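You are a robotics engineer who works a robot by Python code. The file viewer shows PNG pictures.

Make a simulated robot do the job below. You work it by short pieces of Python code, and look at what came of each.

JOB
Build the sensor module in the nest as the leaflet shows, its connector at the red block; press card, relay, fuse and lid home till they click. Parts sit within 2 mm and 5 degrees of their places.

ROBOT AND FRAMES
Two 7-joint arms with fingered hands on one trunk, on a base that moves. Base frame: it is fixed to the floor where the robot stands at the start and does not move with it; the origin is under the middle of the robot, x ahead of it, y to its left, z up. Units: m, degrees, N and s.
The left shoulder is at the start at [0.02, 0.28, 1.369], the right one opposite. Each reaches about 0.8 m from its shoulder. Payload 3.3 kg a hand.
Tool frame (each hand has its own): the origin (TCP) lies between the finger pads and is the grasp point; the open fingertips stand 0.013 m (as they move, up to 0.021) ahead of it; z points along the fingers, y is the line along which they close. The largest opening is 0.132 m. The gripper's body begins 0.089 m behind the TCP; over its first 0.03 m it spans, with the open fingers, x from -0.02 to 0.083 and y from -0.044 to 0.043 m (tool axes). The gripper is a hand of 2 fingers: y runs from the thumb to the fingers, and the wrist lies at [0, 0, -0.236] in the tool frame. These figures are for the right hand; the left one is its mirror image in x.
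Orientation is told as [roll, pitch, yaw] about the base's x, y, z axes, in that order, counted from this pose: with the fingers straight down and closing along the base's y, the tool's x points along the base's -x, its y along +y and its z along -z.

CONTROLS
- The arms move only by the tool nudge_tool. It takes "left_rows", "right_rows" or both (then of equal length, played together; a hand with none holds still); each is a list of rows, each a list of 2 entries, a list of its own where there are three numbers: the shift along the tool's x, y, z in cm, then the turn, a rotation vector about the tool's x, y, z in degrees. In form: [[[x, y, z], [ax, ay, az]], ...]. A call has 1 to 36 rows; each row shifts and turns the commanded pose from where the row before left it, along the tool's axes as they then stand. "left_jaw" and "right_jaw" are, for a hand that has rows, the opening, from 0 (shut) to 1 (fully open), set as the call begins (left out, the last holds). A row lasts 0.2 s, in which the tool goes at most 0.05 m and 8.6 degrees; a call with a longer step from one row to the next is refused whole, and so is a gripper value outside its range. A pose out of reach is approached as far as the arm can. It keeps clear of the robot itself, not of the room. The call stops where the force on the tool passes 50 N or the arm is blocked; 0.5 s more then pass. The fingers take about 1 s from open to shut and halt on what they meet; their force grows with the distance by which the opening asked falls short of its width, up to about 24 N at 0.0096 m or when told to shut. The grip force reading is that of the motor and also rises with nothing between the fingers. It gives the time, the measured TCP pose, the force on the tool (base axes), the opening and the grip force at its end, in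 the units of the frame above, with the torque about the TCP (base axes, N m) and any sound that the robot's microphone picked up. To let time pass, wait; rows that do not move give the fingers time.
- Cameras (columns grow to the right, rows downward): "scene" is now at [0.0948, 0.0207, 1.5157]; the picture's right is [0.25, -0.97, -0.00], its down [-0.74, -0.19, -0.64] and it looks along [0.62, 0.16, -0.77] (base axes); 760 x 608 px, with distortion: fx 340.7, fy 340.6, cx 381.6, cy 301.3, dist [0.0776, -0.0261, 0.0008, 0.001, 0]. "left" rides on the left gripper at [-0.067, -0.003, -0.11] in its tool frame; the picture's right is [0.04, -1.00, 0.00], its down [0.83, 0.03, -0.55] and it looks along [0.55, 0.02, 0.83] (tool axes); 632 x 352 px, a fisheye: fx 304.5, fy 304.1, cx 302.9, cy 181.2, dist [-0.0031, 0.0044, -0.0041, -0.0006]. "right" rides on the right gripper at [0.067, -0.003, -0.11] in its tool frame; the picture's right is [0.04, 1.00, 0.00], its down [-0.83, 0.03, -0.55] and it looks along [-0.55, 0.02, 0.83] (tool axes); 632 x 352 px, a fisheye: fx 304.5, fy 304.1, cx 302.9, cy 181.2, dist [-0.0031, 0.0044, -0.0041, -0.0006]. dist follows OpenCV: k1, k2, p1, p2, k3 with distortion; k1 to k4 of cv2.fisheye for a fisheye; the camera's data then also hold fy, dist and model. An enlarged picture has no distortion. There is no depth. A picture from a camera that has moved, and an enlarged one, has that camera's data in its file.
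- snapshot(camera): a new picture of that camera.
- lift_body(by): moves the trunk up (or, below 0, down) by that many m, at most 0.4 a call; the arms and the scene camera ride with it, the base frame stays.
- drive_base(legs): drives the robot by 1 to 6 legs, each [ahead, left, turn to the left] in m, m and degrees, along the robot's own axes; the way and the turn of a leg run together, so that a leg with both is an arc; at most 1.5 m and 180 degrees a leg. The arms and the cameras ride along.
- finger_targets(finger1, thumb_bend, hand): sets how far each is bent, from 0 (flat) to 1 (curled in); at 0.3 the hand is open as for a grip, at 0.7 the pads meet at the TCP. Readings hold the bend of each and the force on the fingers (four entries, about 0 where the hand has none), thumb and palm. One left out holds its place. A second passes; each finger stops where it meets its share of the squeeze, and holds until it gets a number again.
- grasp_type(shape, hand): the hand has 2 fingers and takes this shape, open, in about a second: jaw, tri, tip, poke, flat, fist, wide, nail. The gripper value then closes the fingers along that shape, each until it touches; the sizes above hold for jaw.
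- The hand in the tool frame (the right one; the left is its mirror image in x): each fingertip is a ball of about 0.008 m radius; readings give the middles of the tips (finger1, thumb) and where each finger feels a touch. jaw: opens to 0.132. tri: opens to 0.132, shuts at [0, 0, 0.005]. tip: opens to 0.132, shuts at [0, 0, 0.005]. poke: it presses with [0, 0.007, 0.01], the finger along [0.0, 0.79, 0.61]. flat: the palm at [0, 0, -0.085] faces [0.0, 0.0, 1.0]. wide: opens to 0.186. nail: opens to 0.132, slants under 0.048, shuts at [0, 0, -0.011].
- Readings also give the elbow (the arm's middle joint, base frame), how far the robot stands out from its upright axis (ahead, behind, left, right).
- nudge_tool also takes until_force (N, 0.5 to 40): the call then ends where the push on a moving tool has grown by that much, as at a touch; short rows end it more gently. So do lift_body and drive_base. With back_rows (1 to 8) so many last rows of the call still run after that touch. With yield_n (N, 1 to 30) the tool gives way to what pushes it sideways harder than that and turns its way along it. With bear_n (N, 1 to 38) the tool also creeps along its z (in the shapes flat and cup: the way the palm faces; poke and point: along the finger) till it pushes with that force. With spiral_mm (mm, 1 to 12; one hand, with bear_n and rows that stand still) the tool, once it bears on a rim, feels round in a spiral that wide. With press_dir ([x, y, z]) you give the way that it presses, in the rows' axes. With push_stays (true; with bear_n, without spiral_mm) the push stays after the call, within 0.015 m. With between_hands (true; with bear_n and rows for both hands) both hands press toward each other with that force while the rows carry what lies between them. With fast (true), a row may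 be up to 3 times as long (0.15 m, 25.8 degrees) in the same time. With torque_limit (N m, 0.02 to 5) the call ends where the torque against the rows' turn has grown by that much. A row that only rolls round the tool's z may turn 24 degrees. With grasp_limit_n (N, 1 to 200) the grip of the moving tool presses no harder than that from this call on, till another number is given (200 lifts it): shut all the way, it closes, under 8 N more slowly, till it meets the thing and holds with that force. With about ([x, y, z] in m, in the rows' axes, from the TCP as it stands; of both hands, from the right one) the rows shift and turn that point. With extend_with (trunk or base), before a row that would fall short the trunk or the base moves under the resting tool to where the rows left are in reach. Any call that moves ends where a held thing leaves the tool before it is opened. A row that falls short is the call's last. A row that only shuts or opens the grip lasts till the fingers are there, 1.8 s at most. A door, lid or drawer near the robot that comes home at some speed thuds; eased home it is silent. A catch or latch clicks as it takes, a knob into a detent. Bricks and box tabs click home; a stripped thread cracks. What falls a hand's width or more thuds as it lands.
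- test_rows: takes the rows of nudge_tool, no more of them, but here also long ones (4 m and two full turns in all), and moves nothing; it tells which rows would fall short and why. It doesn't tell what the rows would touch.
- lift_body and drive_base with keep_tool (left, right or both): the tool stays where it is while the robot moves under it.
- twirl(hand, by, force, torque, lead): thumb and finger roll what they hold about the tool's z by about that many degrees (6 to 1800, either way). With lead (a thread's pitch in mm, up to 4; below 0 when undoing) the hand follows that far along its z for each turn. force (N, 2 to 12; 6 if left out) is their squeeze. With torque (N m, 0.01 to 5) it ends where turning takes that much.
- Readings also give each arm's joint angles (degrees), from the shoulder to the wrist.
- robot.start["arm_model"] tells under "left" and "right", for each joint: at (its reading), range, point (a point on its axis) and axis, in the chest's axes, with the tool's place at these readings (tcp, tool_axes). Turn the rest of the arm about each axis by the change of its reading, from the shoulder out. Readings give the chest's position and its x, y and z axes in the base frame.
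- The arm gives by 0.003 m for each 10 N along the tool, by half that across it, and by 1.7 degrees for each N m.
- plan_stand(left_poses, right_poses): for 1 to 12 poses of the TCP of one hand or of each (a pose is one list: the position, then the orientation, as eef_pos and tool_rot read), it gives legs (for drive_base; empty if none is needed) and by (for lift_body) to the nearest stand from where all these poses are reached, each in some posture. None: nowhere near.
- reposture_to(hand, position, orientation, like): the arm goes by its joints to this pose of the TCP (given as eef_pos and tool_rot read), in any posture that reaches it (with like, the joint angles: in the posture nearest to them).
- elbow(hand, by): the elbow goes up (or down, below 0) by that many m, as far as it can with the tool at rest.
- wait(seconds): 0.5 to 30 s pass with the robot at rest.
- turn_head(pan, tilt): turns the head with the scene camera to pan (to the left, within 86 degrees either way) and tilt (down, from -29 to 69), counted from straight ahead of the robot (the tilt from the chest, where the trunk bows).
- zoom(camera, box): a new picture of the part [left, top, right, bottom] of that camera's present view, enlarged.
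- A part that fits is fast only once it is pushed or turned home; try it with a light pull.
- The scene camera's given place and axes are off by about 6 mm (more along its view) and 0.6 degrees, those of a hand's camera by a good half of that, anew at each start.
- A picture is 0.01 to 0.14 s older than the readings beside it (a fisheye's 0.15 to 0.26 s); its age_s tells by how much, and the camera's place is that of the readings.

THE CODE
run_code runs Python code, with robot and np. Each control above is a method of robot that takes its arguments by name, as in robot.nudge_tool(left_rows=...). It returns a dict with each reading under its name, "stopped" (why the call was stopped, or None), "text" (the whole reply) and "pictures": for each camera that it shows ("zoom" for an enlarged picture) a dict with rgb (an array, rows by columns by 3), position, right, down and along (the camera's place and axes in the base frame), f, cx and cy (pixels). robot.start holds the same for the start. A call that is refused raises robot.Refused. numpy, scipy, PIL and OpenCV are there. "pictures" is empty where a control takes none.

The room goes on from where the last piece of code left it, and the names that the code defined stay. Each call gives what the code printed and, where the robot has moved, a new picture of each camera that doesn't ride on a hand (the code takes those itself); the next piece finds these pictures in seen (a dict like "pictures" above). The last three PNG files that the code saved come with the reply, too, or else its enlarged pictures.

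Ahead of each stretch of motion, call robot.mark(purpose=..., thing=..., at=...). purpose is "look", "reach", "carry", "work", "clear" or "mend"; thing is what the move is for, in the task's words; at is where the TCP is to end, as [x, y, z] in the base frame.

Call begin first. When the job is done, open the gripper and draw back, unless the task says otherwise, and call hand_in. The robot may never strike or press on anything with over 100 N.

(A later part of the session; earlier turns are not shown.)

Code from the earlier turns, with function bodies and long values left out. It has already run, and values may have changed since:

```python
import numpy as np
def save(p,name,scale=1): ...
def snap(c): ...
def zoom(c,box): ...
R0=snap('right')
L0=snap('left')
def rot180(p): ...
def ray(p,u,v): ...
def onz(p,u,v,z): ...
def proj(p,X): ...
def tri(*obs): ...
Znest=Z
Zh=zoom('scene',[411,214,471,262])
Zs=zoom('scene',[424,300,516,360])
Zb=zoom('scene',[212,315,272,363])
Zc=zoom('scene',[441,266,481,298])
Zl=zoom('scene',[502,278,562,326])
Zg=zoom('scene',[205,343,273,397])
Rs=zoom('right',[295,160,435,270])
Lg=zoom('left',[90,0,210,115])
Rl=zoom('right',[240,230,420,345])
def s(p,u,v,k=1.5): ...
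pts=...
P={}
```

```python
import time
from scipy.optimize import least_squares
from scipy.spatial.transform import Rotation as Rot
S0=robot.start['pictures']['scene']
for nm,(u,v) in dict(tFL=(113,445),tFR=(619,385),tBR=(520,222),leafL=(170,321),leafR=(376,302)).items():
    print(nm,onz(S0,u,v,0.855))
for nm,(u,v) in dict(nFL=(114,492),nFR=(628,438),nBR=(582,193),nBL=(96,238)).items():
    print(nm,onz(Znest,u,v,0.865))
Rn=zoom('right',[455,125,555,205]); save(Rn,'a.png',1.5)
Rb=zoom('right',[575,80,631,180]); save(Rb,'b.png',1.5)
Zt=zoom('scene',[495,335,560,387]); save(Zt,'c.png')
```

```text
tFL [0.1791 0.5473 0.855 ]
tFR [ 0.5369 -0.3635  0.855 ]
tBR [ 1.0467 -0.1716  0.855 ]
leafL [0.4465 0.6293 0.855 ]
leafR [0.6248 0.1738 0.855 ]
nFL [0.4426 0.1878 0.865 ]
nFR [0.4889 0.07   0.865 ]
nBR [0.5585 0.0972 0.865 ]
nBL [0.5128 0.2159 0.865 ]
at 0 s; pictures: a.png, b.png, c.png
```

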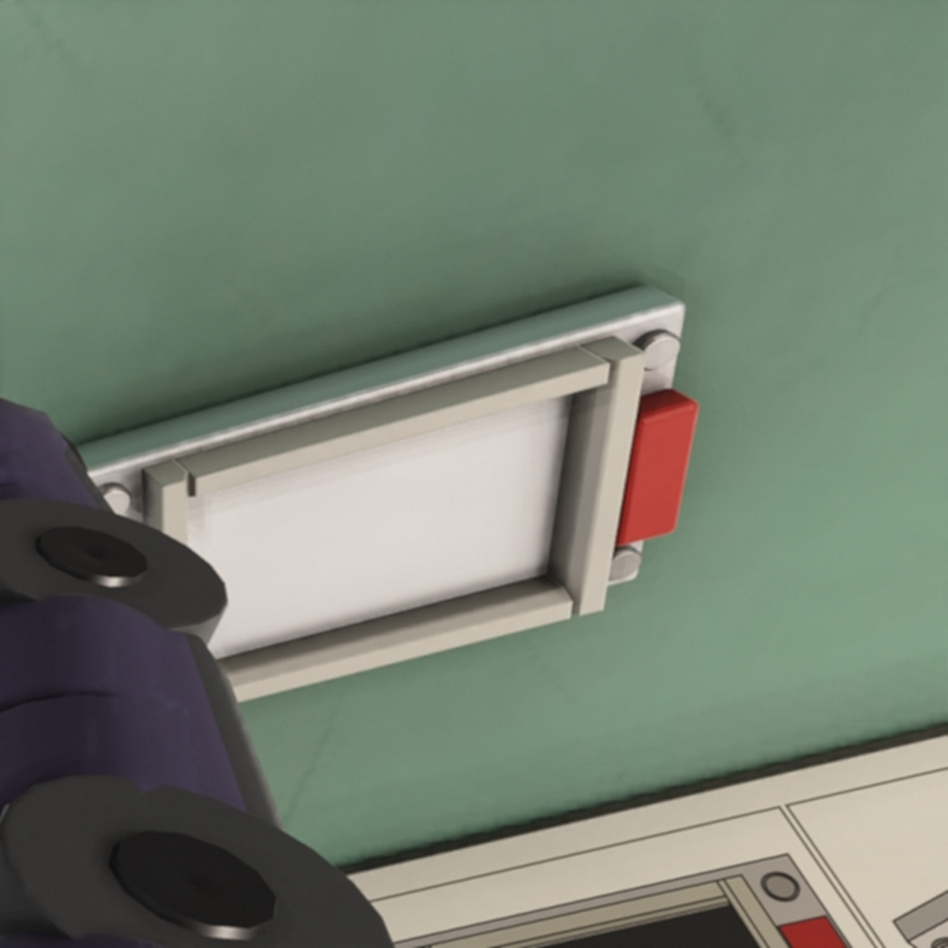

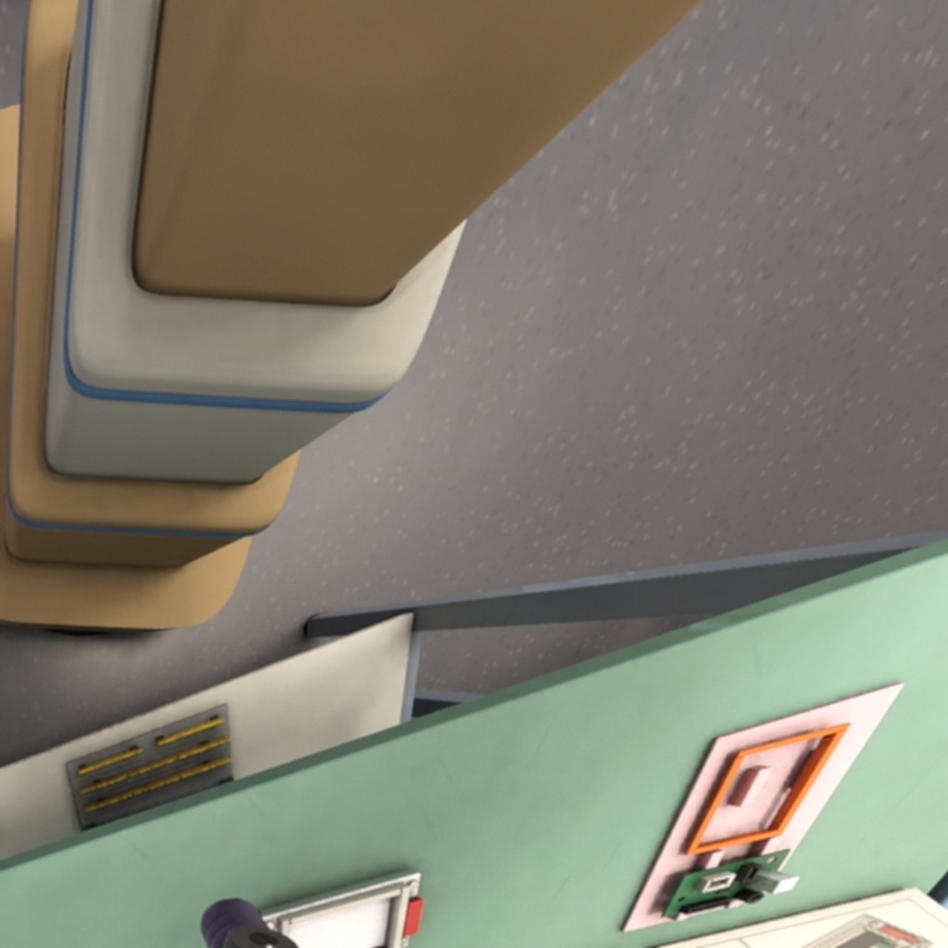

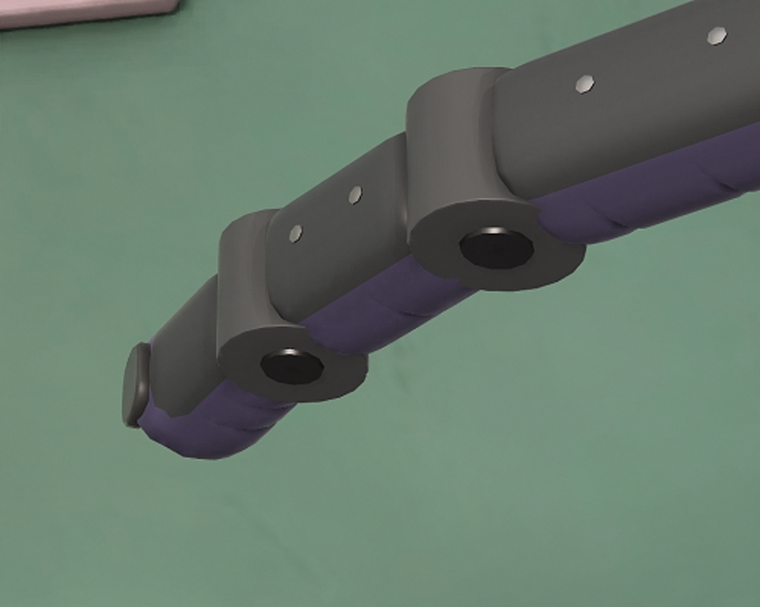

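```python
TH=21.45
def tb(u,v,z): 
    c,s_=np.cos(np.radians(TH)),np.sin(np.radians(TH)); return np.array([c*u-s_*v,s_*u+c*v,z])
def bt(X):
    c,s_=np.cos(np.radians(TH)),np.sin(np.radians(TH)); return np.array([c*X[0]+s_*X[1],-s_*X[0]+c*X[1],X[2]])
R0m=np.diag([-1.,1,-1])
def rpy2R(r): return Rot.from_euler('xyz',r,degrees=True).as_matrix()@R0m
def R2rpy(R): return Rot.from_matrix(R@R0m.T).as_euler('xyz',degrees=True)
def pose(u,v,z,yaw=0,pitch=0,roll=0): return list(map(float,tb(u,v,z)))+[roll,pitch,TH+yaw]
def ps(**k):
    try:
        r=robot.plan_stand(**k); print(r['text'])
    except robot.Refused as e: print('refused',e)
for pit in (0,-20,-35,-50,-70):
    print(pit); ps(right_poses=[pose(0.845,-0.292,0.88,0,pit)])
print('nest'); ps(right_poses=[pose(0.518,-0.05,0.90,0,0),pose(0.518,-0.05,0.90,90,0)])
print('conn'); ps(right_poses=[pose(0.684,-0.296,0.87,0,0)])
print('lid'); ps(right_poses=[pose(0.604,-0.458,0.87,0,0)])
print('pcb'); ps(left_poses=[pose(0.575,0.247,0.89,0,0)])
```

```text
0
legs: [[0.225, -0.15, 0.0], [0.0, 0.0, 90.0]]
by: -0.1
-20
legs: [[0.15, 0.0, 0.0], [0.0, 0.0, 60.0]]
by: -0.2
-35
legs: [[0.15, 0.0, 0.0], [0.0, 0.0, 60.0]]
by: -0.1
-50
legs: [[0.15, 0.0, 0.0], [0.0, 0.0, 30.0]]
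by: -0.3
-70
legs: [[0.15, 0.0, 0.0], [0.0, 0.0, 30.0]]
by: -0.3
nest
legs: [[0.075, 0.15, 0.0], [0.0, 0.0, 15.0]]
by: -0.1
conn
legs: [[0.15, 0.0, 0.0], [0.0, 0.0, 60.0]]
by: 0.0
lid
legs: [[0.15, 0.0, 0.0], [0.0, 0.0, 30.0]]
by: -0.1
pcb
legs: []
by: -0.2
at 0 s; pictures: scene
```

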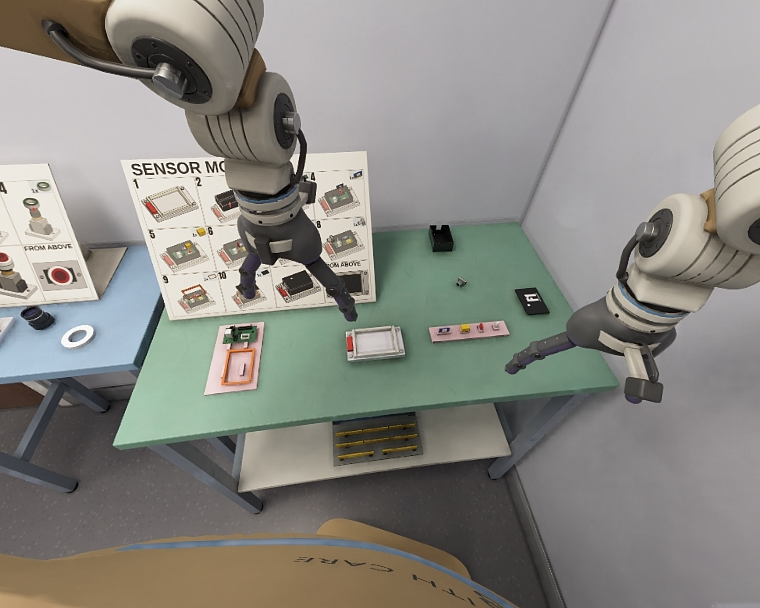

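```python
o={'shelfFL':[(S0,238,491),s(R0,1021,27,2)],'shelfFR':[(S0,511,455),s(R0,503,165,2)],
 'legL':[(S0,256,512),s(R0,938,14,2)],'legR':[(S0,492,477),s(R0,525,130,2)],'tFR':[(S0,619,385),s(R0,322,355,2)],
 'tBR':[(S0,520,222),s(R0,588,695,2)],'leafR':[(S0,376,302),(R0,487,228)]}
for k,v in o.items():
    X,e=tri(*v);print(k,X,bt(X),e)
for z in (0.15,0.2,0.25,0.3,0.35):
    print(z,[onz(S0,u,v,z) for u,v in((345,518),(450,552),(318,532))], [onz(*s(Rb,u,v),z) for u,v in((180,628),(20,625),(248,550))])
print('leaf top', [ (z,bt(onz(S0,367,151,z))) for z in(1.05,1.1,1.15,1.2)])
save(zoom('scene',[220,400,560,607]),'a.png')
```

```text
shelfFL [0.2201 0.523  0.2764] [0.3961 0.4063 0.2764] [6.5, 6.5]
shelfFR [ 0.5786 -0.336   0.1969] [ 0.4156 -0.5243  0.1969] [5.5, 5.5]
legL [ 0.2128  0.5762 -0.1232] [ 0.4088  0.4585 -0.1232] [6.9, 6.9]
legR [ 0.5726 -0.3335 -0.0806] [ 0.4109 -0.5198 -0.0806] [4.1, 4.1]
tFR [ 1.3273 -1.054  -0.3303] [ 0.85   -1.4663 -0.3303] [2.9, 2.9]
tBR [ 1.034  -0.1689  0.8637] [ 0.9006 -0.5354  0.8637] [0.1, 0.1]
leafR [0.627  0.1743 0.853 ] [ 0.6473 -0.0671  0.853 ] [0.5, 0.5]
0.15 [array([0.2542, 0.1905, 0.15  ]), array([ 0.255 , -0.1596,  0.15  ]), array([0.1968, 0.2639, 0.15  ])] [array([0.2424, 0.1756, 0.15  ]), array([ 0.2501, -0.1337,  0.15  ]), array([0.1255, 0.2671, 0.15  ])]
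0.2 [array([0.2484, 0.1843, 0.2   ]), array([ 0.2491, -0.153 ,  0.2   ]), array([0.1931, 0.255 , 0.2   ])] [array([0.2453, 0.159 , 0.2   ]), array([ 0.2526, -0.1356,  0.2   ]), array([0.134 , 0.2462, 0.2   ])]
0.25 [array([0.2425, 0.1781, 0.25  ]), array([ 0.2433, -0.1464,  0.25  ]), array([0.1893, 0.2461, 0.25  ])] [array([0.2483, 0.1424, 0.25  ]), array([ 0.2552, -0.1376,  0.25  ]), array([0.1424, 0.2253, 0.25  ])]
0.3 [array([0.2367, 0.1719, 0.3   ]), array([ 0.2374, -0.1398,  0.3   ]), array([0.1856, 0.2372, 0.3   ])] [array([0.2512, 0.1258, 0.3   ]), array([ 0.2578, -0.1395,  0.3   ]), array([0.1509, 0.2044, 0.3   ])]
0.35 [array([0.2309, 0.1657, 0.35  ]), array([ 0.2315, -0.1332,  0.35  ]), array([0.1819, 0.2283, 0.35  ])] [array([0.2541, 0.1093, 0.35  ]), array([ 0.2604, -0.1415,  0.35  ]), array([0.1594, 0.1835, 0.35  ])]
leaf top [(1.05, array([ 1.0286, -0.0863,  1.05  ])), (1.1, array([ 0.9285, -0.0787,  1.1   ])), (1.15, array([ 0.8283, -0.0711,  1.15  ])), (1.2, array([ 0.7282, -0.0634,  1.2   ]))]
at 0 s; pictures: a.png
```

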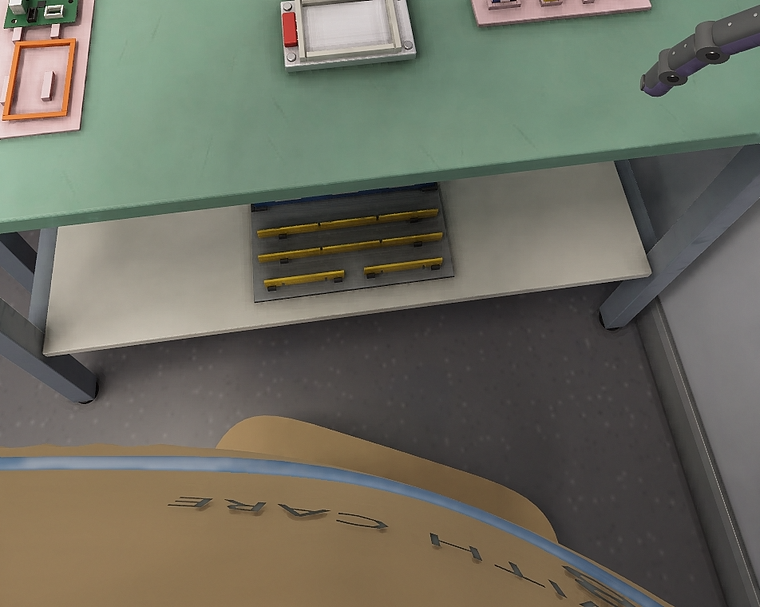

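```python
Zsh1=zoom('scene',[215,465,295,529]); save(Zsh1,'a.png')
Rsh=zoom('right',[380,0,540,110]); save(Rsh,'b.png',1.5)
Lb=zoom('left',[270,20,450,200]); save(Lb,'c.png',1.5)
```

```text
at 0 s; pictures: a.png, b.png, c.png
```

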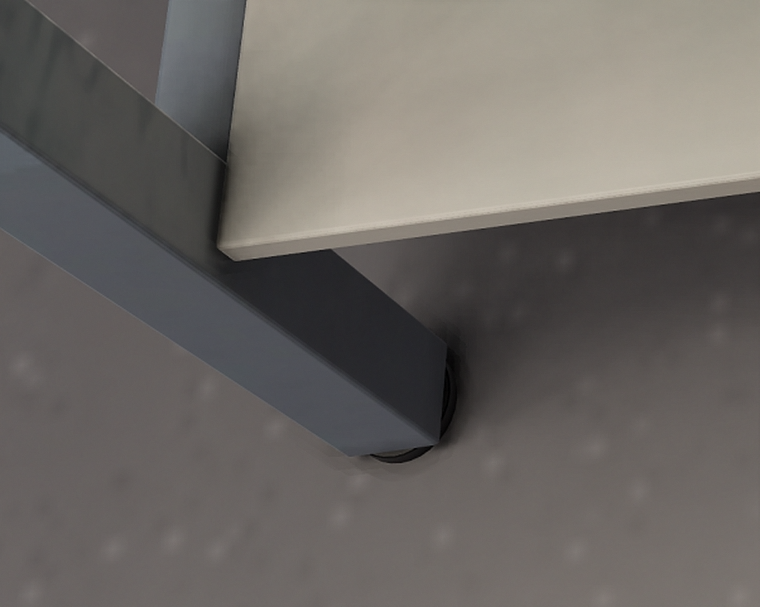

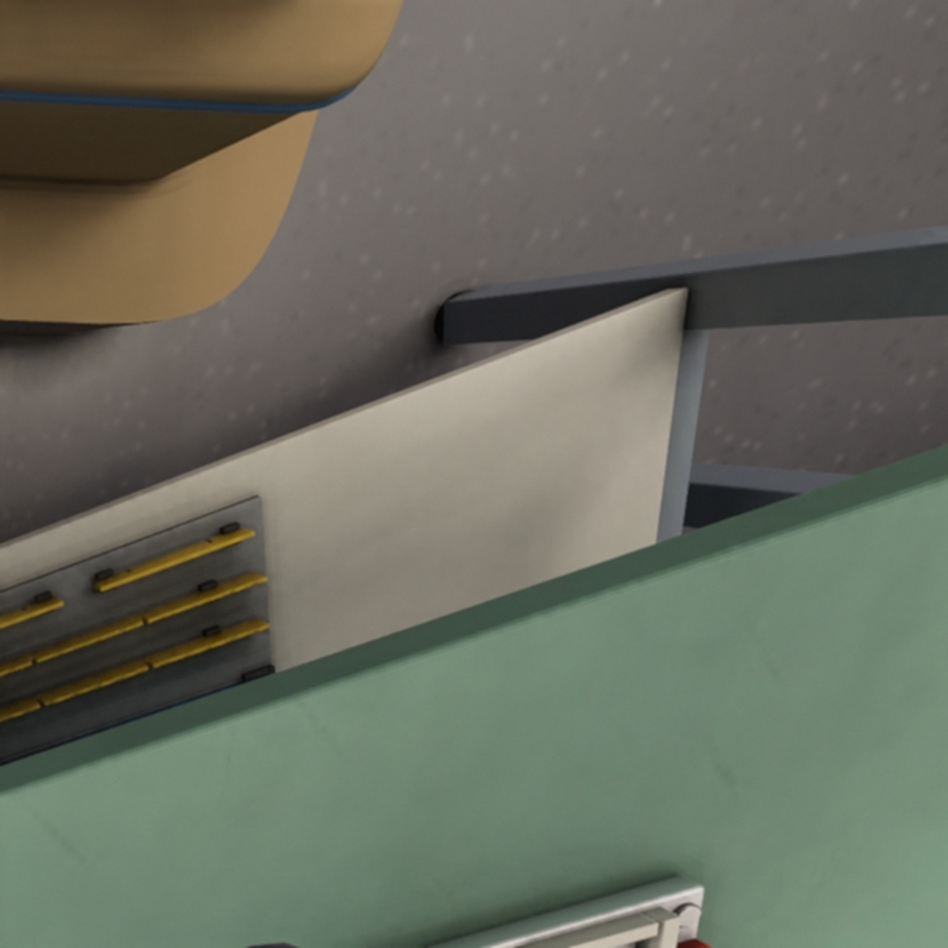

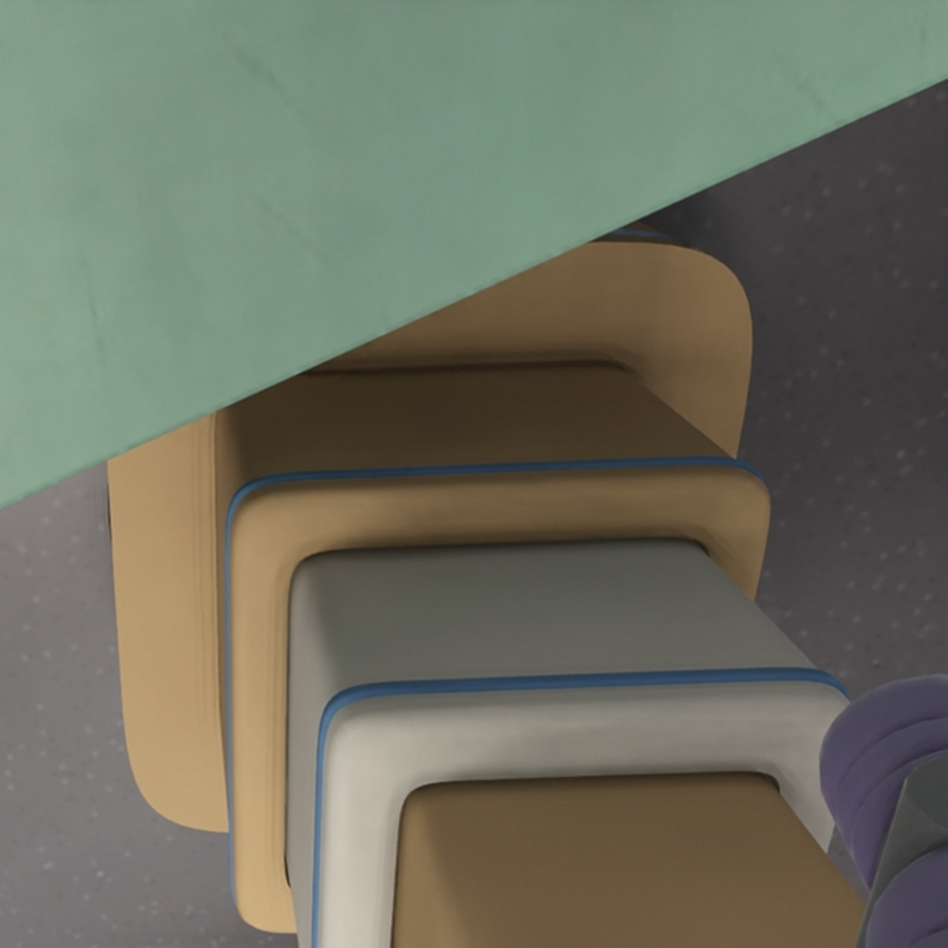

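```python
def camR(p):
    M=np.stack([p['right'],p['down'],p['along']],1); U,_,Vt=np.linalg.svd(M); return U@Vt
def camname(p):
    return p['cam']
for q in (S0,Znest,Zh,Zs,Zb,Zc,Zl,Zg,Zsh1,Zt): q['cam']='scene'
for q in (R0,Rs,Rl,Rn,Rb,Rsh): q['cam']='right'
for q in (L0,Lg,Lb): q['cam']='left'
def snap(c):
    p=robot.snapshot(camera=c)['pictures'][c]; p['cam']=c; return p
def zoom(c,box):
    p=robot.zoom(camera=c,box=[float(b) for b in box])['pictures']['zoom']; p['cam']=c; return p
def normxy(p,u,v):
    o,d=ray(p,u,v); M=np.stack([p['right'],p['down'],p['along']],1); c=np.linalg.solve(M,d); return c/np.linalg.norm(c)
def skey(p): return (p['cam'],)+tuple(np.round(p['position'],4))+tuple(np.round(p['along'],4))
def corrected(p,m,st=None):
    R=camR(p); o=np.array(p['position'])+R@m[:3]; R=R@Rot.from_rotvec(m[3:]).as_matrix()
    if st is not None: o=o+st[:3]; R=Rot.from_rotvec(st[3:]).as_matrix()@R
    q=dict(p); q['position']=o; q['right'],q['down'],q['along']=R.T; return q
pts.update({
 'shelfFL':[(Zsh1,217,247),s(Rsh,686,288)],
 'legfoot':[(Zsh1,438,443),s(Rsh,442,302)],
 'screwFL':[(Znest,139,452),s(Rn,660,351)],
 'screwBL':[(Znest,124,254),s(Rn,626,566)],
 'screwFR':[(Znest,597,405),s(Rn,116,499)],
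 'wallBL':[(Znest,151,219),s(Rn,604,610)],
 'wallFL':[(Znest,172,458),s(Rn,644,351)],
})
pts['mat FL'].append(s(Rb,903,684)); pts['mat FR'].append(s(Rb,716,737)); pts['gas FL'].append(s(Rb,850,724)); pts['gas BR'].append(s(Rb,686,852))
pts['gas FR'].append(s(Rb,739,753))
names=list(pts)
level=[['strip FL','strip BL','strip BR','strip FR','mat FL','mat FR','mat BL'],['lid dot','lid BR','lid BL'],['pcb FL','pcb FR','pcb BR','pcb BL','pcb h1','pcb h2'],['hous FL','hous FR','hous BR'],['screwFL','screwBL','screwFR']]
cams=['scene','right','left']
O=[(names.index(k),p,normxy(p,u,v)) for k in names for p,u,v in pts[k]]
def res(x):
    m={c:x[6*i:6*i+6] for i,c in enumerate(cams)}; X=x[18:].reshape(-1,3); r=[]
    for i,p,n in O:
        q=corrected(p,m[p['cam']]); d=camR(q).T@(X[i]-q['position']); d/=np.linalg.norm(d); r+=list((d-n)/0.0006)
    for c,(a,b) in zip(cams,[(0.004,0.006),(0.002,0.004),(0.002,0.004)]): r+=list(m[c][:3]/a)+list(m[c][3:]/b)
    for g in level:
        zs=np.array([X[names.index(k),2] for k in g]); r+=list((zs-zs.mean())/0.0008)
    r.append((X[names.index('legfoot'),2]-0.015)/0.015)
    return np.array(r)
x0=np.concatenate([np.zeros(18)]+[tri(*pts[k])[0] for k in names])
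sol=least_squares(res,x0,loss='soft_l1',x_scale=0.001)
print(sol.cost, sol.x[:18].reshape(3,6))
C=np.linalg.inv(sol.jac.T@sol.jac); sd=np.sqrt(np.diag(C))
MO={c:sol.x[6*i:6*i+6] for i,c in enumerate(cams)}
for i,k in enumerate(names):
    X=sol.x[18+3*i:21+3*i];P[k]=X; print(k,X,bt(X),np.round(sd[18+3*i:21+3*i]*1000,1),tri(*[(corrected(p,MO[p['cam']]),u,v) for p,u,v in pts[k]])[1])
cc=lambda p:corrected(p,MO[p['cam']])
for z in (0.15,0.2,0.25,0.3):
    print(z,onz(cc(S0),400,535,z),onz(*s(cc(Rsh),100,323),z),onz(*s(cc(Lb),640,241),z),'| sides',onz(*s(cc(Lb),752,330),z),onz(*s(cc(Lb),115,600),z),'col',onz(*s(cc(Lb),500,365),z))
```

```text
27.862575096438597 [[ 0.0014 -0.0021 -0.0037 -0.003   0.0064 -0.0068]
 [ 0.001   0.0003  0.001  -0.0001  0.0021  0.005 ]
 [ 0.0007  0.0005  0.0006 -0.      0.0004  0.    ]]
strip FL [0.5384 0.0099 0.8636] [ 0.5047 -0.1876  0.8636] [2.6 2.  3.4] [0.2, 0.2]
strip BL [0.5747 0.0243 0.8649] [ 0.5438 -0.1875  0.8649] [2.8 2.  3.4] [0.2, 0.2]
strip BR [ 0.6417 -0.1425  0.8646] [ 0.5452 -0.3673  0.8646] [3.5 2.3 3.4] [0.1, 0.1]
strip FR [ 0.6044 -0.1573  0.8644] [ 0.505  -0.3675  0.8644] [3.3 2.4 3.4] [0.1, 0.1]
pipe top [ 0.6126 -0.1247  0.8887] [ 0.5246 -0.3401  0.8887] [3.5 2.2 3.5] [0.1, 0.1]
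lid dot [ 0.7047 -0.1993  0.8672] [ 0.583  -0.4431  0.8672] [4.4 2.7 3.8] [0.1, 0.1]
lid FL [ 0.6732 -0.1963  0.8667] [ 0.5548 -0.4289  0.8667] [4.9 2.7 4.4] [0.5, 0.5]
lid FR [ 0.6943 -0.2468  0.8657] [ 0.5559 -0.4836  0.8657] [5.7 3.1 4.9] [0.4, 0.4]
lid BR [ 0.7688 -0.217   0.8671] [ 0.6362 -0.4831  0.8671] [5.  2.9 3.8] [0.2, 0.2]
lid BL [ 0.7493 -0.1671  0.867 ] [ 0.6363 -0.4296  0.867 ] [4.7 2.6 3.8] [0.1, 0.1]
hous FL [0.8459 0.0584 0.892 ] [ 0.8087 -0.255   0.892 ] [4.9 2.6 3.6] [1.2, 1.2]
hous FR [0.8615 0.0059 0.892 ] [ 0.804  -0.3095  0.892 ] [5.1 2.5 3.6] [0.7, 0.7]
hous BR [0.9367 0.0314 0.8918] [ 0.8833 -0.3133  0.8918] [5.5 2.7 3.6] [0.1, 0.1]
hous FLb [0.8441 0.0581 0.8598] [ 0.8069 -0.2546  0.8598] [4.8 2.6 3.8] [0.2, 0.2]
hous FRb [0.8584 0.0054 0.8613] [ 0.8009 -0.3088  0.8613] [5.  2.5 3.9] [0.2, 0.2]
pin [0.9084 0.0654 0.872 ] [ 0.8694 -0.2713  0.872 ] [5.3 2.7 3.9] [0.1, 0.1]
conn face [ 0.728  -0.0248  0.8683] [ 0.6685 -0.2893  0.8683] [4.  2.3 3.6] [0.2, 0.2]
pcb FL [0.4081 0.4569 0.8742] [0.547  0.276  0.8742] [2.3 3.8 3.5] [0.0, 0.0]
pcb FR [0.433  0.3934 0.8739] [0.5468 0.2079 0.8739] [2.2 3.3 3.5] [0.1, 0.1]
pcb BR [0.4717 0.4088 0.8742] [0.5885 0.208  0.8742] [2.3 3.5 3.5] [0.1, 0.1]
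pcb BL [0.447  0.472  0.8742] [0.5886 0.2758 0.8742] [2.4 4.  3.5] [0.1, 0.1]
pcb h1 [0.4178 0.451  0.8743] [0.5537 0.2669 0.8743] [2.3 3.8 3.5] [0.1, 0.1]
pcb h2 [0.4537 0.4089 0.8741] [0.5718 0.2146 0.8741] [2.3 3.5 3.5] [0.1, 0.1]
gas BL [0.3965 0.436  0.8757] [0.5285 0.2608 0.8757] [2.2 3.6 3.5] [0.2, 0.2]
gas BR [0.4172 0.3859 0.8697] [0.5295 0.2066 0.8697] [2.2 3.2 3.4] [1.2, 0.5, 1.7]
gas FR [0.3417 0.3548 0.8704] [0.4478 0.2052 0.8704] [2.1 3.  3.2] [0.3, 0.1, 0.4]
gas FL [0.321  0.4053 0.8753] [0.447  0.2599 0.8753] [2.2 3.3 3.2] [0.2, 0.2, 0.4]
mat FL [0.2973 0.4321 0.865 ] [0.4347 0.2934 0.865 ] [2.3 3.6 3.3] [0.3, 0.1, 0.3]
mat FR [0.3343 0.3395 0.8637] [0.4353 0.1937 0.8637] [2.1 2.9 3.2] [0.5, 0.4, 0.7]
mat BL [0.4551 0.4956 0.8643] [0.6048 0.2948 0.8643] [2.5 4.1 3.4] [0.0, 0.0]
shelfFL [0.2201 0.5009 0.3088] [0.3881 0.3857 0.3088] [3.4 5.4 7.9] [0.3, 0.3]
legfoot [0.2108 0.501  0.0089] [0.3794 0.3892 0.0089] [ 4.1  6.4 10.8] [0.6, 0.6]
screwFL [0.4495 0.1759 0.875 ] [ 0.4827 -0.0006  0.875 ] [2.1 2.2 3.2] [0.2, 0.2]
screwBL [0.5035 0.1977 0.8756] [ 0.5409 -0.0001  0.8756] [2.3 2.4 3.2] [0.0, 0.0]
screwFR [0.4901 0.0712 0.8753] [ 0.4822 -0.1129  0.8753] [2.2 1.9 3.2] [0.6, 0.6]
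wallBL [0.5121 0.1927 0.8814] [ 0.5471 -0.0079  0.8814] [2.3 2.4 3.2] [0.1, 0.1]
wallFL [0.4471 0.1666 0.8805] [ 0.4771 -0.0085  0.8805] [2.  2.2 3.2] [0.0, 0.0]
0.15 [ 0.2555 -0.0124  0.15  ] [0.2463 0.1391 0.15  ] [ 0.239  -0.1634  0.15  ] | sides [ 0.1697 -0.2628  0.15  ] [-0.0376  0.2585  0.15  ] col [ 0.1511 -0.0648  0.15  ]
0.2 [ 0.2496 -0.0113  0.2   ] [0.2491 0.1242 0.2   ] [ 0.2473 -0.1473  0.2   ] | sides [ 0.1811 -0.2422  0.2   ] [-0.0169  0.2557  0.2   ] col [ 0.1633 -0.053   0.2   ]
0.25 [ 0.2437 -0.0101  0.25  ] [0.2518 0.1094 0.25  ] [ 0.2555 -0.1311  0.25  ] | sides [ 0.1925 -0.2216  0.25  ] [0.0038 0.253  0.25  ] col [ 0.1755 -0.0413  0.25  ]
0.3 [ 0.2379 -0.009   0.3   ] [0.2546 0.0946 0.3   ] [ 0.2638 -0.115   0.3   ] | sides [ 0.2039 -0.201   0.3   ] [0.0244 0.2502 0.3   ] col [ 0.1877 -0.0296  0.3   ]
at 0 s; pictures: none, as the robot has not moved
```

```python
AM=robot.start['arm_model']
def fk(hand,q,full=False):
    m=AM[hand]; R=np.eye(3); t=np.zeros(3); ptsj=[]; axs=[]
    for a0,p,a,qi in zip(m['at'],m['point'],m['axis'],q):
        a=np.array(a)/np.linalg.norm(a); p=np.array(p)
        ptsj.append(R@p+t); axs.append(R@a)
        Ri=Rot.from_rotvec(a*np.radians(qi-a0)).as_matrix()
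        t=R@(p-Ri@p)+t; R=R@Ri
    T=R@np.array(m['tcp'])+t; A=R@np.array(m['tool_axes']).T
    return (T,A,np.array(ptsj),np.array(axs)) if full else (T,A)
def ik(hand,T,A,q0=None,w=0.0):
    m=AM[hand]; lo,hi=np.array(m['range']).T; q0=np.array(m['at'] if q0 is None else q0,float)
    def f(q):
        t,a=fk(hand,q); return np.concatenate([(t-T)*1000,Rot.from_matrix(a@A.T).as_rotvec()*200,(q-q0)*0.003])
    r=least_squares(f,np.clip(q0,lo+1,hi-1),bounds=(lo,hi),max_nfev=60)
    return r.x,np.linalg.norm(r.fun[:6])
for h in ('left','right'):
    T,A,pj,ax=fk(h,AM[h]['at'],True); print(h,np.linalg.norm(pj[3]-pj[1]),np.linalg.norm(pj[5]-pj[3]))
    for e in (2,10,20,30,40,50,60):
        q=list(AM[h]['at']); q[3]=e; T,A,pj,ax=fk(h,q,True); print(e,round(np.linalg.norm(pj[5]-pj[1]),4),end='; ')
    print()
def inchest(stand,p):
    u,v,phi,zc=stand; b=tb(u,v,0); Rb_=Rot.from_euler('z',TH+phi,degrees=True).as_matrix()
    c=b+Rb_@np.array([0.005,0,0])+[0,0,zc]
    return Rb_.T@(np.array(p[:3])-c),Rb_.T@rpy2R(p[3:])
def chk(stand,lst):
    for nm,h,p in lst:
        T,A=inchest(stand,p); q0=np.array(AM[h]['at']); yaw=p[5]-TH-stand[2]; q0[6]+=yaw*(1 if h=='left' else -1)
        q,e=ik(h,T,A,q0); W=T-A[:,2]*0.236; sh=np.array([0.0147,0.28*(1 if h=='left' else -1),0.001])
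        print(f'{nm:12s} {h[0]} d={np.linalg.norm(W-sh):.3f} err={e:.1f}',np.round(q))
lst=[('hous0','right',pose(0.846,-0.284,0.885,-4,0)),('hous20','right',pose(0.846,-0.284,0.885,-4,-20)),('hous30','right',pose(0.846,-0.284,0.885,-4,-30)),('hous40','right',pose(0.846,-0.284,0.885,-4,-40)),
('nest90t','right',pose(0.512,-0.057,0.895,90,-30)),('nest0','right',pose(0.512,-0.057,0.90,0)),('nest0hi','right',pose(0.512,-0.057,0.97,0)),('nest90','right',pose(0.512,-0.03,0.90,90)),('nest-90','right',pose(0.512,-0.057,0.90,-90)),
('card','right',pose(0.525,-0.22,0.885,0)),('pipe','right',pose(0.525,-0.34,0.885,0)),('conn','right',pose(0.68,-0.30,0.875,50)),('lid','right',pose(0.596,-0.456,0.87,0)),('lid90','right',pose(0.596,-0.456,0.87,90)),
('pcb','left',pose(0.568,0.265,0.89,90)),('pcb-','left',pose(0.568,0.265,0.89,-90)),('pcbN','left',pose(0.512,-0.034,0.90,90)),('gas','left',pose(0.488,0.233,0.875,0)),('gas180','left',pose(0.488,0.233,0.875,180)),('gasN','left',pose(0.512,-0.057,0.91,90))]
for st in [(0.16,-0.07,10,1.22),(0.16,-0.09,15,1.22),(0.14,-0.08,35,1.20)]:
    print(st); chk(st,lst)
```

```text
left 0.2926117564282064 0.23490204341384513
2 0.52; 10 0.5221; 20 0.5212; 30 0.5165; 40 0.508; 50 0.4958; 60 0.48; 
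right 0.2925312632865076 0.2393408030403508
2 0.5249; 10 0.527; 20 0.526; 30 0.5212; 40 0.5126; 50 0.5001; 60 0.484; 
(0.16, -0.07, 10, 1.22)
hous0        r d=0.629 err=57.1 [  89.    6. -147.   19.  -45.   46.   55.]
hous20       r d=0.553 err=5.0 [  87.    3. -147.   17.  -42.   36.   57.]
hous30       r d=0.522 err=0.0 [  92.   16. -128.   46.  -44.    3.   55.]
hous40       r d=0.497 err=0.0 [  91.   24. -123.   63.  -39.  -18.   56.]
nest90t      r d=0.351 err=0.0 [  96.   25. -114.  113.  -38.   -6.    4.]
nest0        r d=0.411 err=0.0 [ 105.   -5. -116.   92.  -62.   15.  107.]
nest0hi      r d=0.403 err=0.0 [ 115.   -3. -111.   94.  -66.   23.  107.]
nest90       r d=0.431 err=0.0 [ 105.  -10. -116.   85.  -62.   18.   16.]
nest-90      r d=0.411 err=29.3 [ 91.  -5. -98.  71. -84.   9. 172.]
card         r d=0.336 err=0.0 [ 107.   25. -124.  116.  -60.    4.   97.]
pipe         r d=0.313 err=0.0 [ 113.   47. -132.  122.  -61.    1.   79.]
conn         r d=0.467 err=0.0 [ 102.   25. -130.   70.  -60.   22.    8.]
lid          r d=0.402 err=0.0 [ 111.   57. -136.   95.  -62.    9.   46.]
lid90        r d=0.402 err=0.0 [ 111.   57. -136.   95.  -62.    9.  -44.]
pcb          l d=0.451 err=0.0 [ 104.   20. -127.   77.  -62.   20.  -43.]
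pcb-         l d=0.451 err=91.3 [ 119.    5. -147.  105.  -42.    5. -172.]
pcbN         l d=0.460 err=0.0 [ 104.  -20. -116.   72.  -64.   22.   -6.]
gas          l d=0.375 err=0.0 [ 106.   27. -127.  105.  -59.    7. -115.]
gas180       l d=0.375 err=0.0 [ 106.   27. -127.  105.  -59.    7.   65.]
gasN         l d=0.471 err=0.6 [ 94. -23. -99.  58. -83.   9. -19.]
(0.16, -0.09, 15, 1.22)
hous0        r d=0.607 err=44.4 [  90.    9. -147.   20.  -48.   47.   54.]
hous20       r d=0.532 err=0.0 [  93.   13. -136.   34.  -49.   22.   55.]
hous30       r d=0.501 err=0.0 [  96.   24. -129.   59.  -45.   -3.   61.]
hous40       r d=0.477 err=0.0 [  95.   29. -127.   72.  -41.  -22.   63.]
nest90t      r d=0.339 err=0.0 [  95.   27. -114.  116.  -39.  -10.    8.]
nest0        r d=0.405 err=0.0 [ 106.   -3. -116.   94.  -62.   14.  112.]
nest0hi      r d=0.396 err=0.0 [ 115.   -1. -111.   96.  -66.   23.  112.]
nest90       r d=0.425 err=0.0 [ 105.   -8. -117.   87.  -62.   17.   20.]
nest-90      r d=0.405 err=39.1 [ 91.  -4. -99.  69. -84.  12. 172.]
card         r d=0.321 err=0.0 [ 108.   27. -124.  120.  -60.    2.  104.]
pipe         r d=0.292 err=0.0 [ 113.   52. -131.  128.  -64.   -2.   86.]
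conn         r d=0.446 err=0.0 [ 106.   30. -135.   80.  -56.   19.   16.]
lid          r d=0.377 err=0.0 [ 116.   64. -140.  103.  -63.    5.   51.]
lid90        r d=0.377 err=0.0 [ 115.   64. -138.  103.  -63.    5.  -40.]
pcb          l d=0.478 err=0.0 [ 101.   13. -127.   64.  -63.   25.  -51.]
pcb-         l d=0.478 err=105.4 [ 118.    0. -147.  101.  -41.    5. -172.]
pcbN         l d=0.469 err=0.0 [ 103.  -22. -116.   68.  -65.   23.  -13.]
gas          l d=0.400 err=0.0 [ 105.   22. -127.   97.  -58.   11. -122.]
gas180       l d=0.400 err=0.0 [ 105.   22. -127.   97.  -58.   11.   58.]
gasN         l d=0.478 err=6.1 [ 94. -23. -98.  59. -82.   8. -23.]
(0.14, -0.08, 35, 1.2)
hous0        r d=0.535 err=6.3 [  94.   34. -147.   23.  -64.   50.   40.]
hous20       r d=0.459 err=0.0 [ 112.   55. -140.   76.  -52.    2.   61.]
hous30       r d=0.427 err=0.0 [ 116.   60. -144.   89.  -47.  -14.   66.]
hous40       r d=0.402 err=0.0 [ 115.   62. -147.   98.  -41.  -31.   69.]
nest90t      r d=0.252 err=0.0 [ 101.   56. -119.  139.  -43.  -20.   16.]
nest0        r d=0.317 err=0.0 [ 112.   23. -120.  121.  -62.    8.  129.]
nest0hi      r d=0.310 err=0.0 [ 122.   25. -115.  123.  -66.   20.  130.]
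nest90       r d=0.338 err=0.0 [ 111.   19. -119.  115.  -62.   10.   38.]
nest-90      r d=0.317 err=83.8 [ 91.  31. -95.  91. -84.  16. 172.]
card         r d=0.236 err=0.0 [ 118.   57. -131.  143.  -68.   -4.  115.]
pipe         r d=0.227 err=18.7 [ 137.   84. -147.  144.  -84.   -4.   92.]
conn         r d=0.374 err=0.0 [ 122.   69. -139.  103.  -70.    6.   15.]
lid          r d=0.335 err=0.0 [ 89. 107. -96. 114. -84.  -2.  41.]
lid90        r d=0.335 err=0.0 [ 89. 107. -96. 114. -84.  -2. -49.]
pcb          l d=0.587 err=32.8 [  95.  -23. -147.   26.  -49.   50.  -55.]
pcb-         l d=0.587 err=132.8 [ 119.  -21. -147.   78.  -28.   20. -172.]
pcbN         l d=0.556 err=66.4 [ 92. -23. -94.  65. -70.   2. -36.]
gas          l d=0.506 err=0.0 [  99.  -16. -129.   47.  -63.   35. -147.]
gas180       l d=0.506 err=0.0 [  99.  -16. -129.   46.  -64.   34.   33.]
gasN         l d=0.563 err=75.7 [ 93. -23. -94.  68. -68.   3. -32.]
at 0 s; pictures: none, as the robot has not moved
```

```python
def vline(obs):  # vertical line from image points
    A=[];b=[]
    for p,u,v in obs:
        o,d=ray(cc(p),u,v); n=np.array([-d[1],d[0]]);n/=np.linalg.norm(n);A.append(n);b.append(n@o[:2])
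    return np.linalg.lstsq(np.array(A),np.array(b),rcond=None)[0]
Zw=zoom('scene',[480,150,580,230]); save(Zw,'a.png')
w=vline([s(Rl,232,740),s(Rl,222,940),(S0,524,215),(S0,568,107),(S0,610,5)]); print('wall corner',bt([*w,0]))
print('floor/wall line',[bt(onz(cc(S0),u,v,0.0)) for u,v in((508,485),(545,600))])
print('leaf TR',bt(tri((cc(S0),367,151),s(cc(zoom('right',[490,160,632,352])),631-252,631-254,1))[0]))
print('tBR',bt(onz(cc(S0),520,222,0.86)),'tFR',bt(onz(cc(S0),619,385,0.86)),'tFL',bt(onz(cc(S0),113,445,0.86)))
# column stages
print('stage1 top',tri(s(cc(Lb),240,487),s(cc(Rsh),345,98))[0],'stage2',tri(s(cc(Lb),335,695),s(cc(Rb),375,400))[0])
def elb(stand,h,p,j3):
    T,A=inchest(stand,p); m=AM[h]; lo,hi=np.array(m['range']).T
    q0=np.array(m['at']); q0[6]+=(p[5]-TH-stand[2])*(1 if h=='left' else -1)
    def f(q):
        t,a=fk(h,q); return np.concatenate([(t-T)*1000,Rot.from_matrix(a@A.T).as_rotvec()*200,[(q[2]-j3)*0.3]])
    r=least_squares(f,np.clip(q0,lo+1,hi-1),bounds=(lo,hi),max_nfev=80)
    e=fk(h,r.x,True)[2][3]; u,v,phi,zc=stand; Rb_=Rot.from_euler('z',phi,degrees=True).as_matrix()
    return np.round(r.x),round(np.linalg.norm(r.fun[:6]),1),Rb_@e+[u,v,zc]
st=(0.17,-0.06,5,1.21)
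for nm,p in (('lid',pose(0.596,-0.456,0.87,0)),('pipe',pose(0.525,-0.34,0.885,0)),('conn',pose(0.68,-0.30,0.875,50)),('hous',pose(0.846,-0.284,0.885,-4,-35))):
    for j3 in (-110,-125,-140,-146): print(nm,*elb(st,'right',p,j3))
chk(st,lst)
```

```text
wall corner [ 0.953  -0.5813  0.    ]
floor/wall line [array([ 0.3602, -0.5624,  0.    ]), array([ 0.0298, -0.5591,  0.    ])]
leaf TR [ 0.809  -0.0734  1.1603]
tBR [ 0.9092 -0.5491  0.86  ] tFR [ 0.3649 -0.5437  0.86  ] tFL [0.3603 0.4329 0.86  ]
stage1 top [0.1591 0.1598 0.4531] stage2 [0.1225 0.1237 0.6704]
lid [  97.   55. -110.   88.  -76.    4.   38.] 0.0 [ 0.4163 -0.5443  1.2235]
lid [ 105.   53. -125.   90.  -67.    9.   41.] 0.0 [ 0.4195 -0.5381  1.2469]
lid [ 113.   49. -140.   92.  -57.   14.   46.] 0.0 [ 0.4242 -0.5267  1.2718]
lid [ 116.   47. -146.   93.  -53.   16.   48.] 0.0 [ 0.4267 -0.5202  1.2822]
pipe [ 100.   48. -110.  118.  -76.    0.   74.] 0.0 [ 0.4388 -0.517   1.24  ]
pipe [ 110.   44. -125.  119.  -65.    3.   76.] 0.0 [ 0.4405 -0.5059  1.2731]
pipe [ 119.   39. -140.  120.  -53.    5.   78.] 0.0 [ 0.4424 -0.4854  1.3082]
pipe [ 122.   35. -146.  120.  -47.    6.   79.] 0.0 [ 0.4431 -0.4736  1.3225]
conn [  94.   21. -110.   57.  -76.   13.   -7.] 0.0 [ 0.4967 -0.3906  1.2202]
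conn [ 100.   19. -125.   63.  -65.   22.    1.] 0.0 [ 0.4958 -0.3863  1.243 ]
conn [ 105.   16. -140.   68.  -51.   30.   11.] 0.0 [ 0.4938 -0.3761  1.2663]
conn [ 107.   14. -146.   70.  -45.   32.   15.] 0.0 [ 0.4927 -0.3701  1.2752]
hous [  88.   16. -110.   47.  -47.  -12.   42.] 0.0 [ 0.4993 -0.3688  1.1906]
hous [  92.   14. -125.   50.  -42.   -4.   53.] 0.0 [ 0.5008 -0.3601  1.2073]
hous [  96.   10. -140.   52.  -35.    2.   65.] 0.0 [ 0.5012 -0.3478  1.2233]
hous [  98.    9. -146.   54.  -31.    4.   70.] 0.0 [ 0.501  -0.3417  1.2291]
hous0        r d=0.641 err=64.5 [  90.    2. -147.   19.  -44.   45.   55.]
hous20       r d=0.564 err=12.4 [  88.   -1. -147.   17.  -41.   36.   56.]
hous30       r d=0.532 err=0.0 [  90.    9. -121.   35.  -48.    5.   46.]
hous40       r d=0.506 err=0.0 [  92.   17. -124.   58.  -39.  -14.   55.]
nest90t      r d=0.357 err=0.0 [  96.   22. -112.  112.  -39.   -3.    2.]
nest0        r d=0.416 err=0.0 [ 107.   -8. -114.   90.  -63.   17.  104.]
nest0hi      r d=0.409 err=0.0 [ 116.   -7. -109.   92.  -67.   25.  104.]
nest90       r d=0.435 err=0.0 [ 106.  -14. -115.   83.  -63.   19.   13.]
nest-90      r d=0.416 err=24.1 [ 93.  -8. -98.  72. -84.  10. 172.]
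card         r d=0.344 err=0.0 [ 108.   21. -122.  113.  -61.    6.   94.]
pipe         r d=0.324 err=0.0 [ 113.   43. -130.  119.  -61.    4.   76.]
conn         r d=0.478 err=0.0 [ 103.   17. -134.   66.  -57.   27.    7.]
lid          r d=0.414 err=0.0 [ 111.   50. -135.   91.  -61.   13.   44.]
lid90        r d=0.414 err=0.0 [ 112.   49. -138.   92.  -59.   13.  -45.]
pcb          l d=0.414 err=0.0 [ 109.   29. -129.   91.  -60.   16.  -34.]
pcb-         l d=0.414 err=78.0 [ 121.   11. -147.  112.  -44.    4. -172.]
pcbN         l d=0.437 err=0.0 [ 106.  -15. -115.   82.  -63.   20.    3.]
gas          l d=0.338 err=0.0 [ 109.   34. -127.  115.  -60.    4. -108.]
gas180       l d=0.338 err=0.0 [ 109.   34. -127.  115.  -60.    4.   72.]
gasN         l d=0.449 err=0.0 [ 107.  -19. -114.   77.  -65.   22.    2.]
at 0 s; pictures: a.png
```

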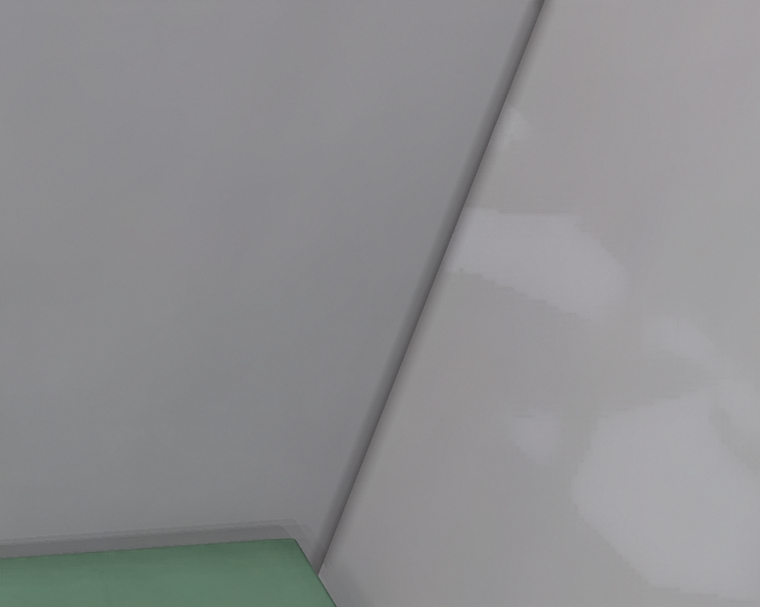

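```python
for st in [(0.18,-0.03,0,1.21),(0.18,-0.01,-3,1.21),(0.18,0.0,-5,1.21),(0.18,-0.03,0,1.27)]:
    print(st)
    for nm,h,p in (('lid','right',pose(0.596,-0.456,0.87,0)),('pipe','right',pose(0.525,-0.34,0.885,0)),('conn','right',pose(0.68,-0.30,0.875,50)),('hous42','right',pose(0.846,-0.284,0.885,-4,-42)),('nest','right',pose(0.512,-0.035,0.90,90)),('nestL','left',pose(0.512,-0.057,0.91,90))):
        for j3 in ((-120,-145) if nm in('lid','pipe') else (-120,)): print('  ',nm,*elb(st,h,p,j3))
```

```text
(0.18, -0.03, 0, 1.21)
   lid [ 101.   48. -120.   81.  -70.   11.   33.] 0.0 [ 0.4057 -0.5113  1.2381]
   lid [ 113.   42. -145.   85.  -52.   20.   42.] 0.0 [ 0.4137 -0.4923  1.2783]
   pipe [ 106.   44. -120.  114.  -69.    4.   67.] 0.0 [ 0.4149 -0.4962  1.262 ]
   pipe [ 121.   34. -145.  116.  -48.    8.   72.] 0.0 [ 0.4204 -0.4617  1.3193]
   conn [  96.   15. -120.   52.  -70.   22.  -10.] 0.0 [ 0.4824 -0.3606  1.2281]
   hous42 [  89.   16. -120.   55.  -36.  -15.   47.] 0.0 [ 0.4812 -0.3672  1.1948]
   nest [ 111.  -14. -120.   89.  -55.   21.   14.] 0.0 [ 0.457  -0.215   1.2984]
   nestL [ 113.  -20. -120.   82.  -55.   26.   15.] 0.0 [0.4443 0.1263 1.3005]
(0.18, -0.01, -3, 1.21)
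   lid [  99.   43. -120.   72.  -70.   14.   27.] 0.0 [ 0.3978 -0.4846  1.2352]
   lid [ 110.   38. -145.   78.  -51.   24.   38.] 0.0 [ 0.4048 -0.4675  1.2731]
   pipe [ 106.   43. -120.  109.  -68.    5.   61.] 0.0 [ 0.3957 -0.4818  1.2617]
   pipe [ 120.   33. -145.  112.  -47.   11.   67.] 0.0 [ 0.4024 -0.4481  1.3176]
   conn [  93.    8. -120.   38.  -74.   25.  -21.] 0.0 [ 0.4706 -0.3241  1.2142]
   hous42 [  88.   12. -120.   48.  -34.  -10.   43.] 0.0 [ 0.4666 -0.3446  1.1874]
   nest [ 111.  -14. -120.   89.  -55.   21.   11.] 0.0 [ 0.4476 -0.2117  1.2985]
   nestL [ 112.  -21. -120.   81.  -55.   27.   17.] 0.0 [0.4515 0.1299 1.2987]
(0.18, 0.0, -5, 1.21)
   lid [  98.   40. -120.   66.  -70.   16.   23.] 0.0 [ 0.3944 -0.4674  1.2324]
   lid [ 108.   34. -145.   73.  -51.   27.   36.] 0.0 [ 0.4002 -0.4521  1.2686]
   pipe [ 106.   41. -120.  106.  -68.    6.   58.] 0.0 [ 0.3854 -0.4722  1.2618]
   pipe [ 119.   31. -145.  108.  -47.   13.   65.] 0.0 [ 0.3926 -0.4385  1.3169]
   conn [  90.    1. -124.   23.  -75.   31.  -29.] 1.3 [ 0.4624 -0.2877  1.1984]
   hous42 [  87.    9. -120.   41.  -34.   -7.   40.] 0.0 [ 0.4575 -0.3271  1.1807]
   nest [ 111.  -14. -120.   89.  -55.   21.    9.] 0.0 [ 0.4402 -0.2094  1.2978]
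   nestL [ 112.  -20. -120.   81.  -55.   26.   19.] 0.0 [0.4572 0.1317 1.2983]
(0.18, -0.03, 0, 1.27)
   lid [  92.   46. -120.   76.  -62.    8.   31.] 0.0 [ 0.4146 -0.5033  1.2635]
   lid [ 103.   40. -145.   80.  -45.   17.   42.] 0.0 [ 0.428  -0.4846  1.2999]
   pipe [  96.   43. -120.  108.  -64.   -4.   63.] 0.0 [ 0.4245 -0.4913  1.2805]
   pipe [ 109.   33. -145.  111.  -44.    2.   70.] 0.0 [ 0.4401 -0.4566  1.3341]
   conn [  87.   12. -120.   44.  -66.   20.  -13.] 0.0 [ 0.4838 -0.3466  1.2442]
   hous42 [  80.   12. -120.   44.  -29.  -14.   43.] 0.0 [ 0.4779 -0.348   1.2078]
   nest [  99.  -15. -120.   83.  -59.   12.    9.] 0.0 [ 0.4688 -0.2124  1.2994]
   nestL [ 100.  -21. -120.   76.  -59.   17.    9.] 0.0 [0.4564 0.1229 1.3026]
at 0 s; pictures: none, as the robot has not moved
```

```python
save(rot180(zoom('right',[580,290,631,345])),'a.png',1.5)
save(rot180(zoom('right',[560,235,620,295])),'b.png',1.5)
save(rot180(zoom('right',[500,185,620,265])),'c.png',1.5)
```

```text
at 0 s; pictures: a.png, b.png, c.png
```

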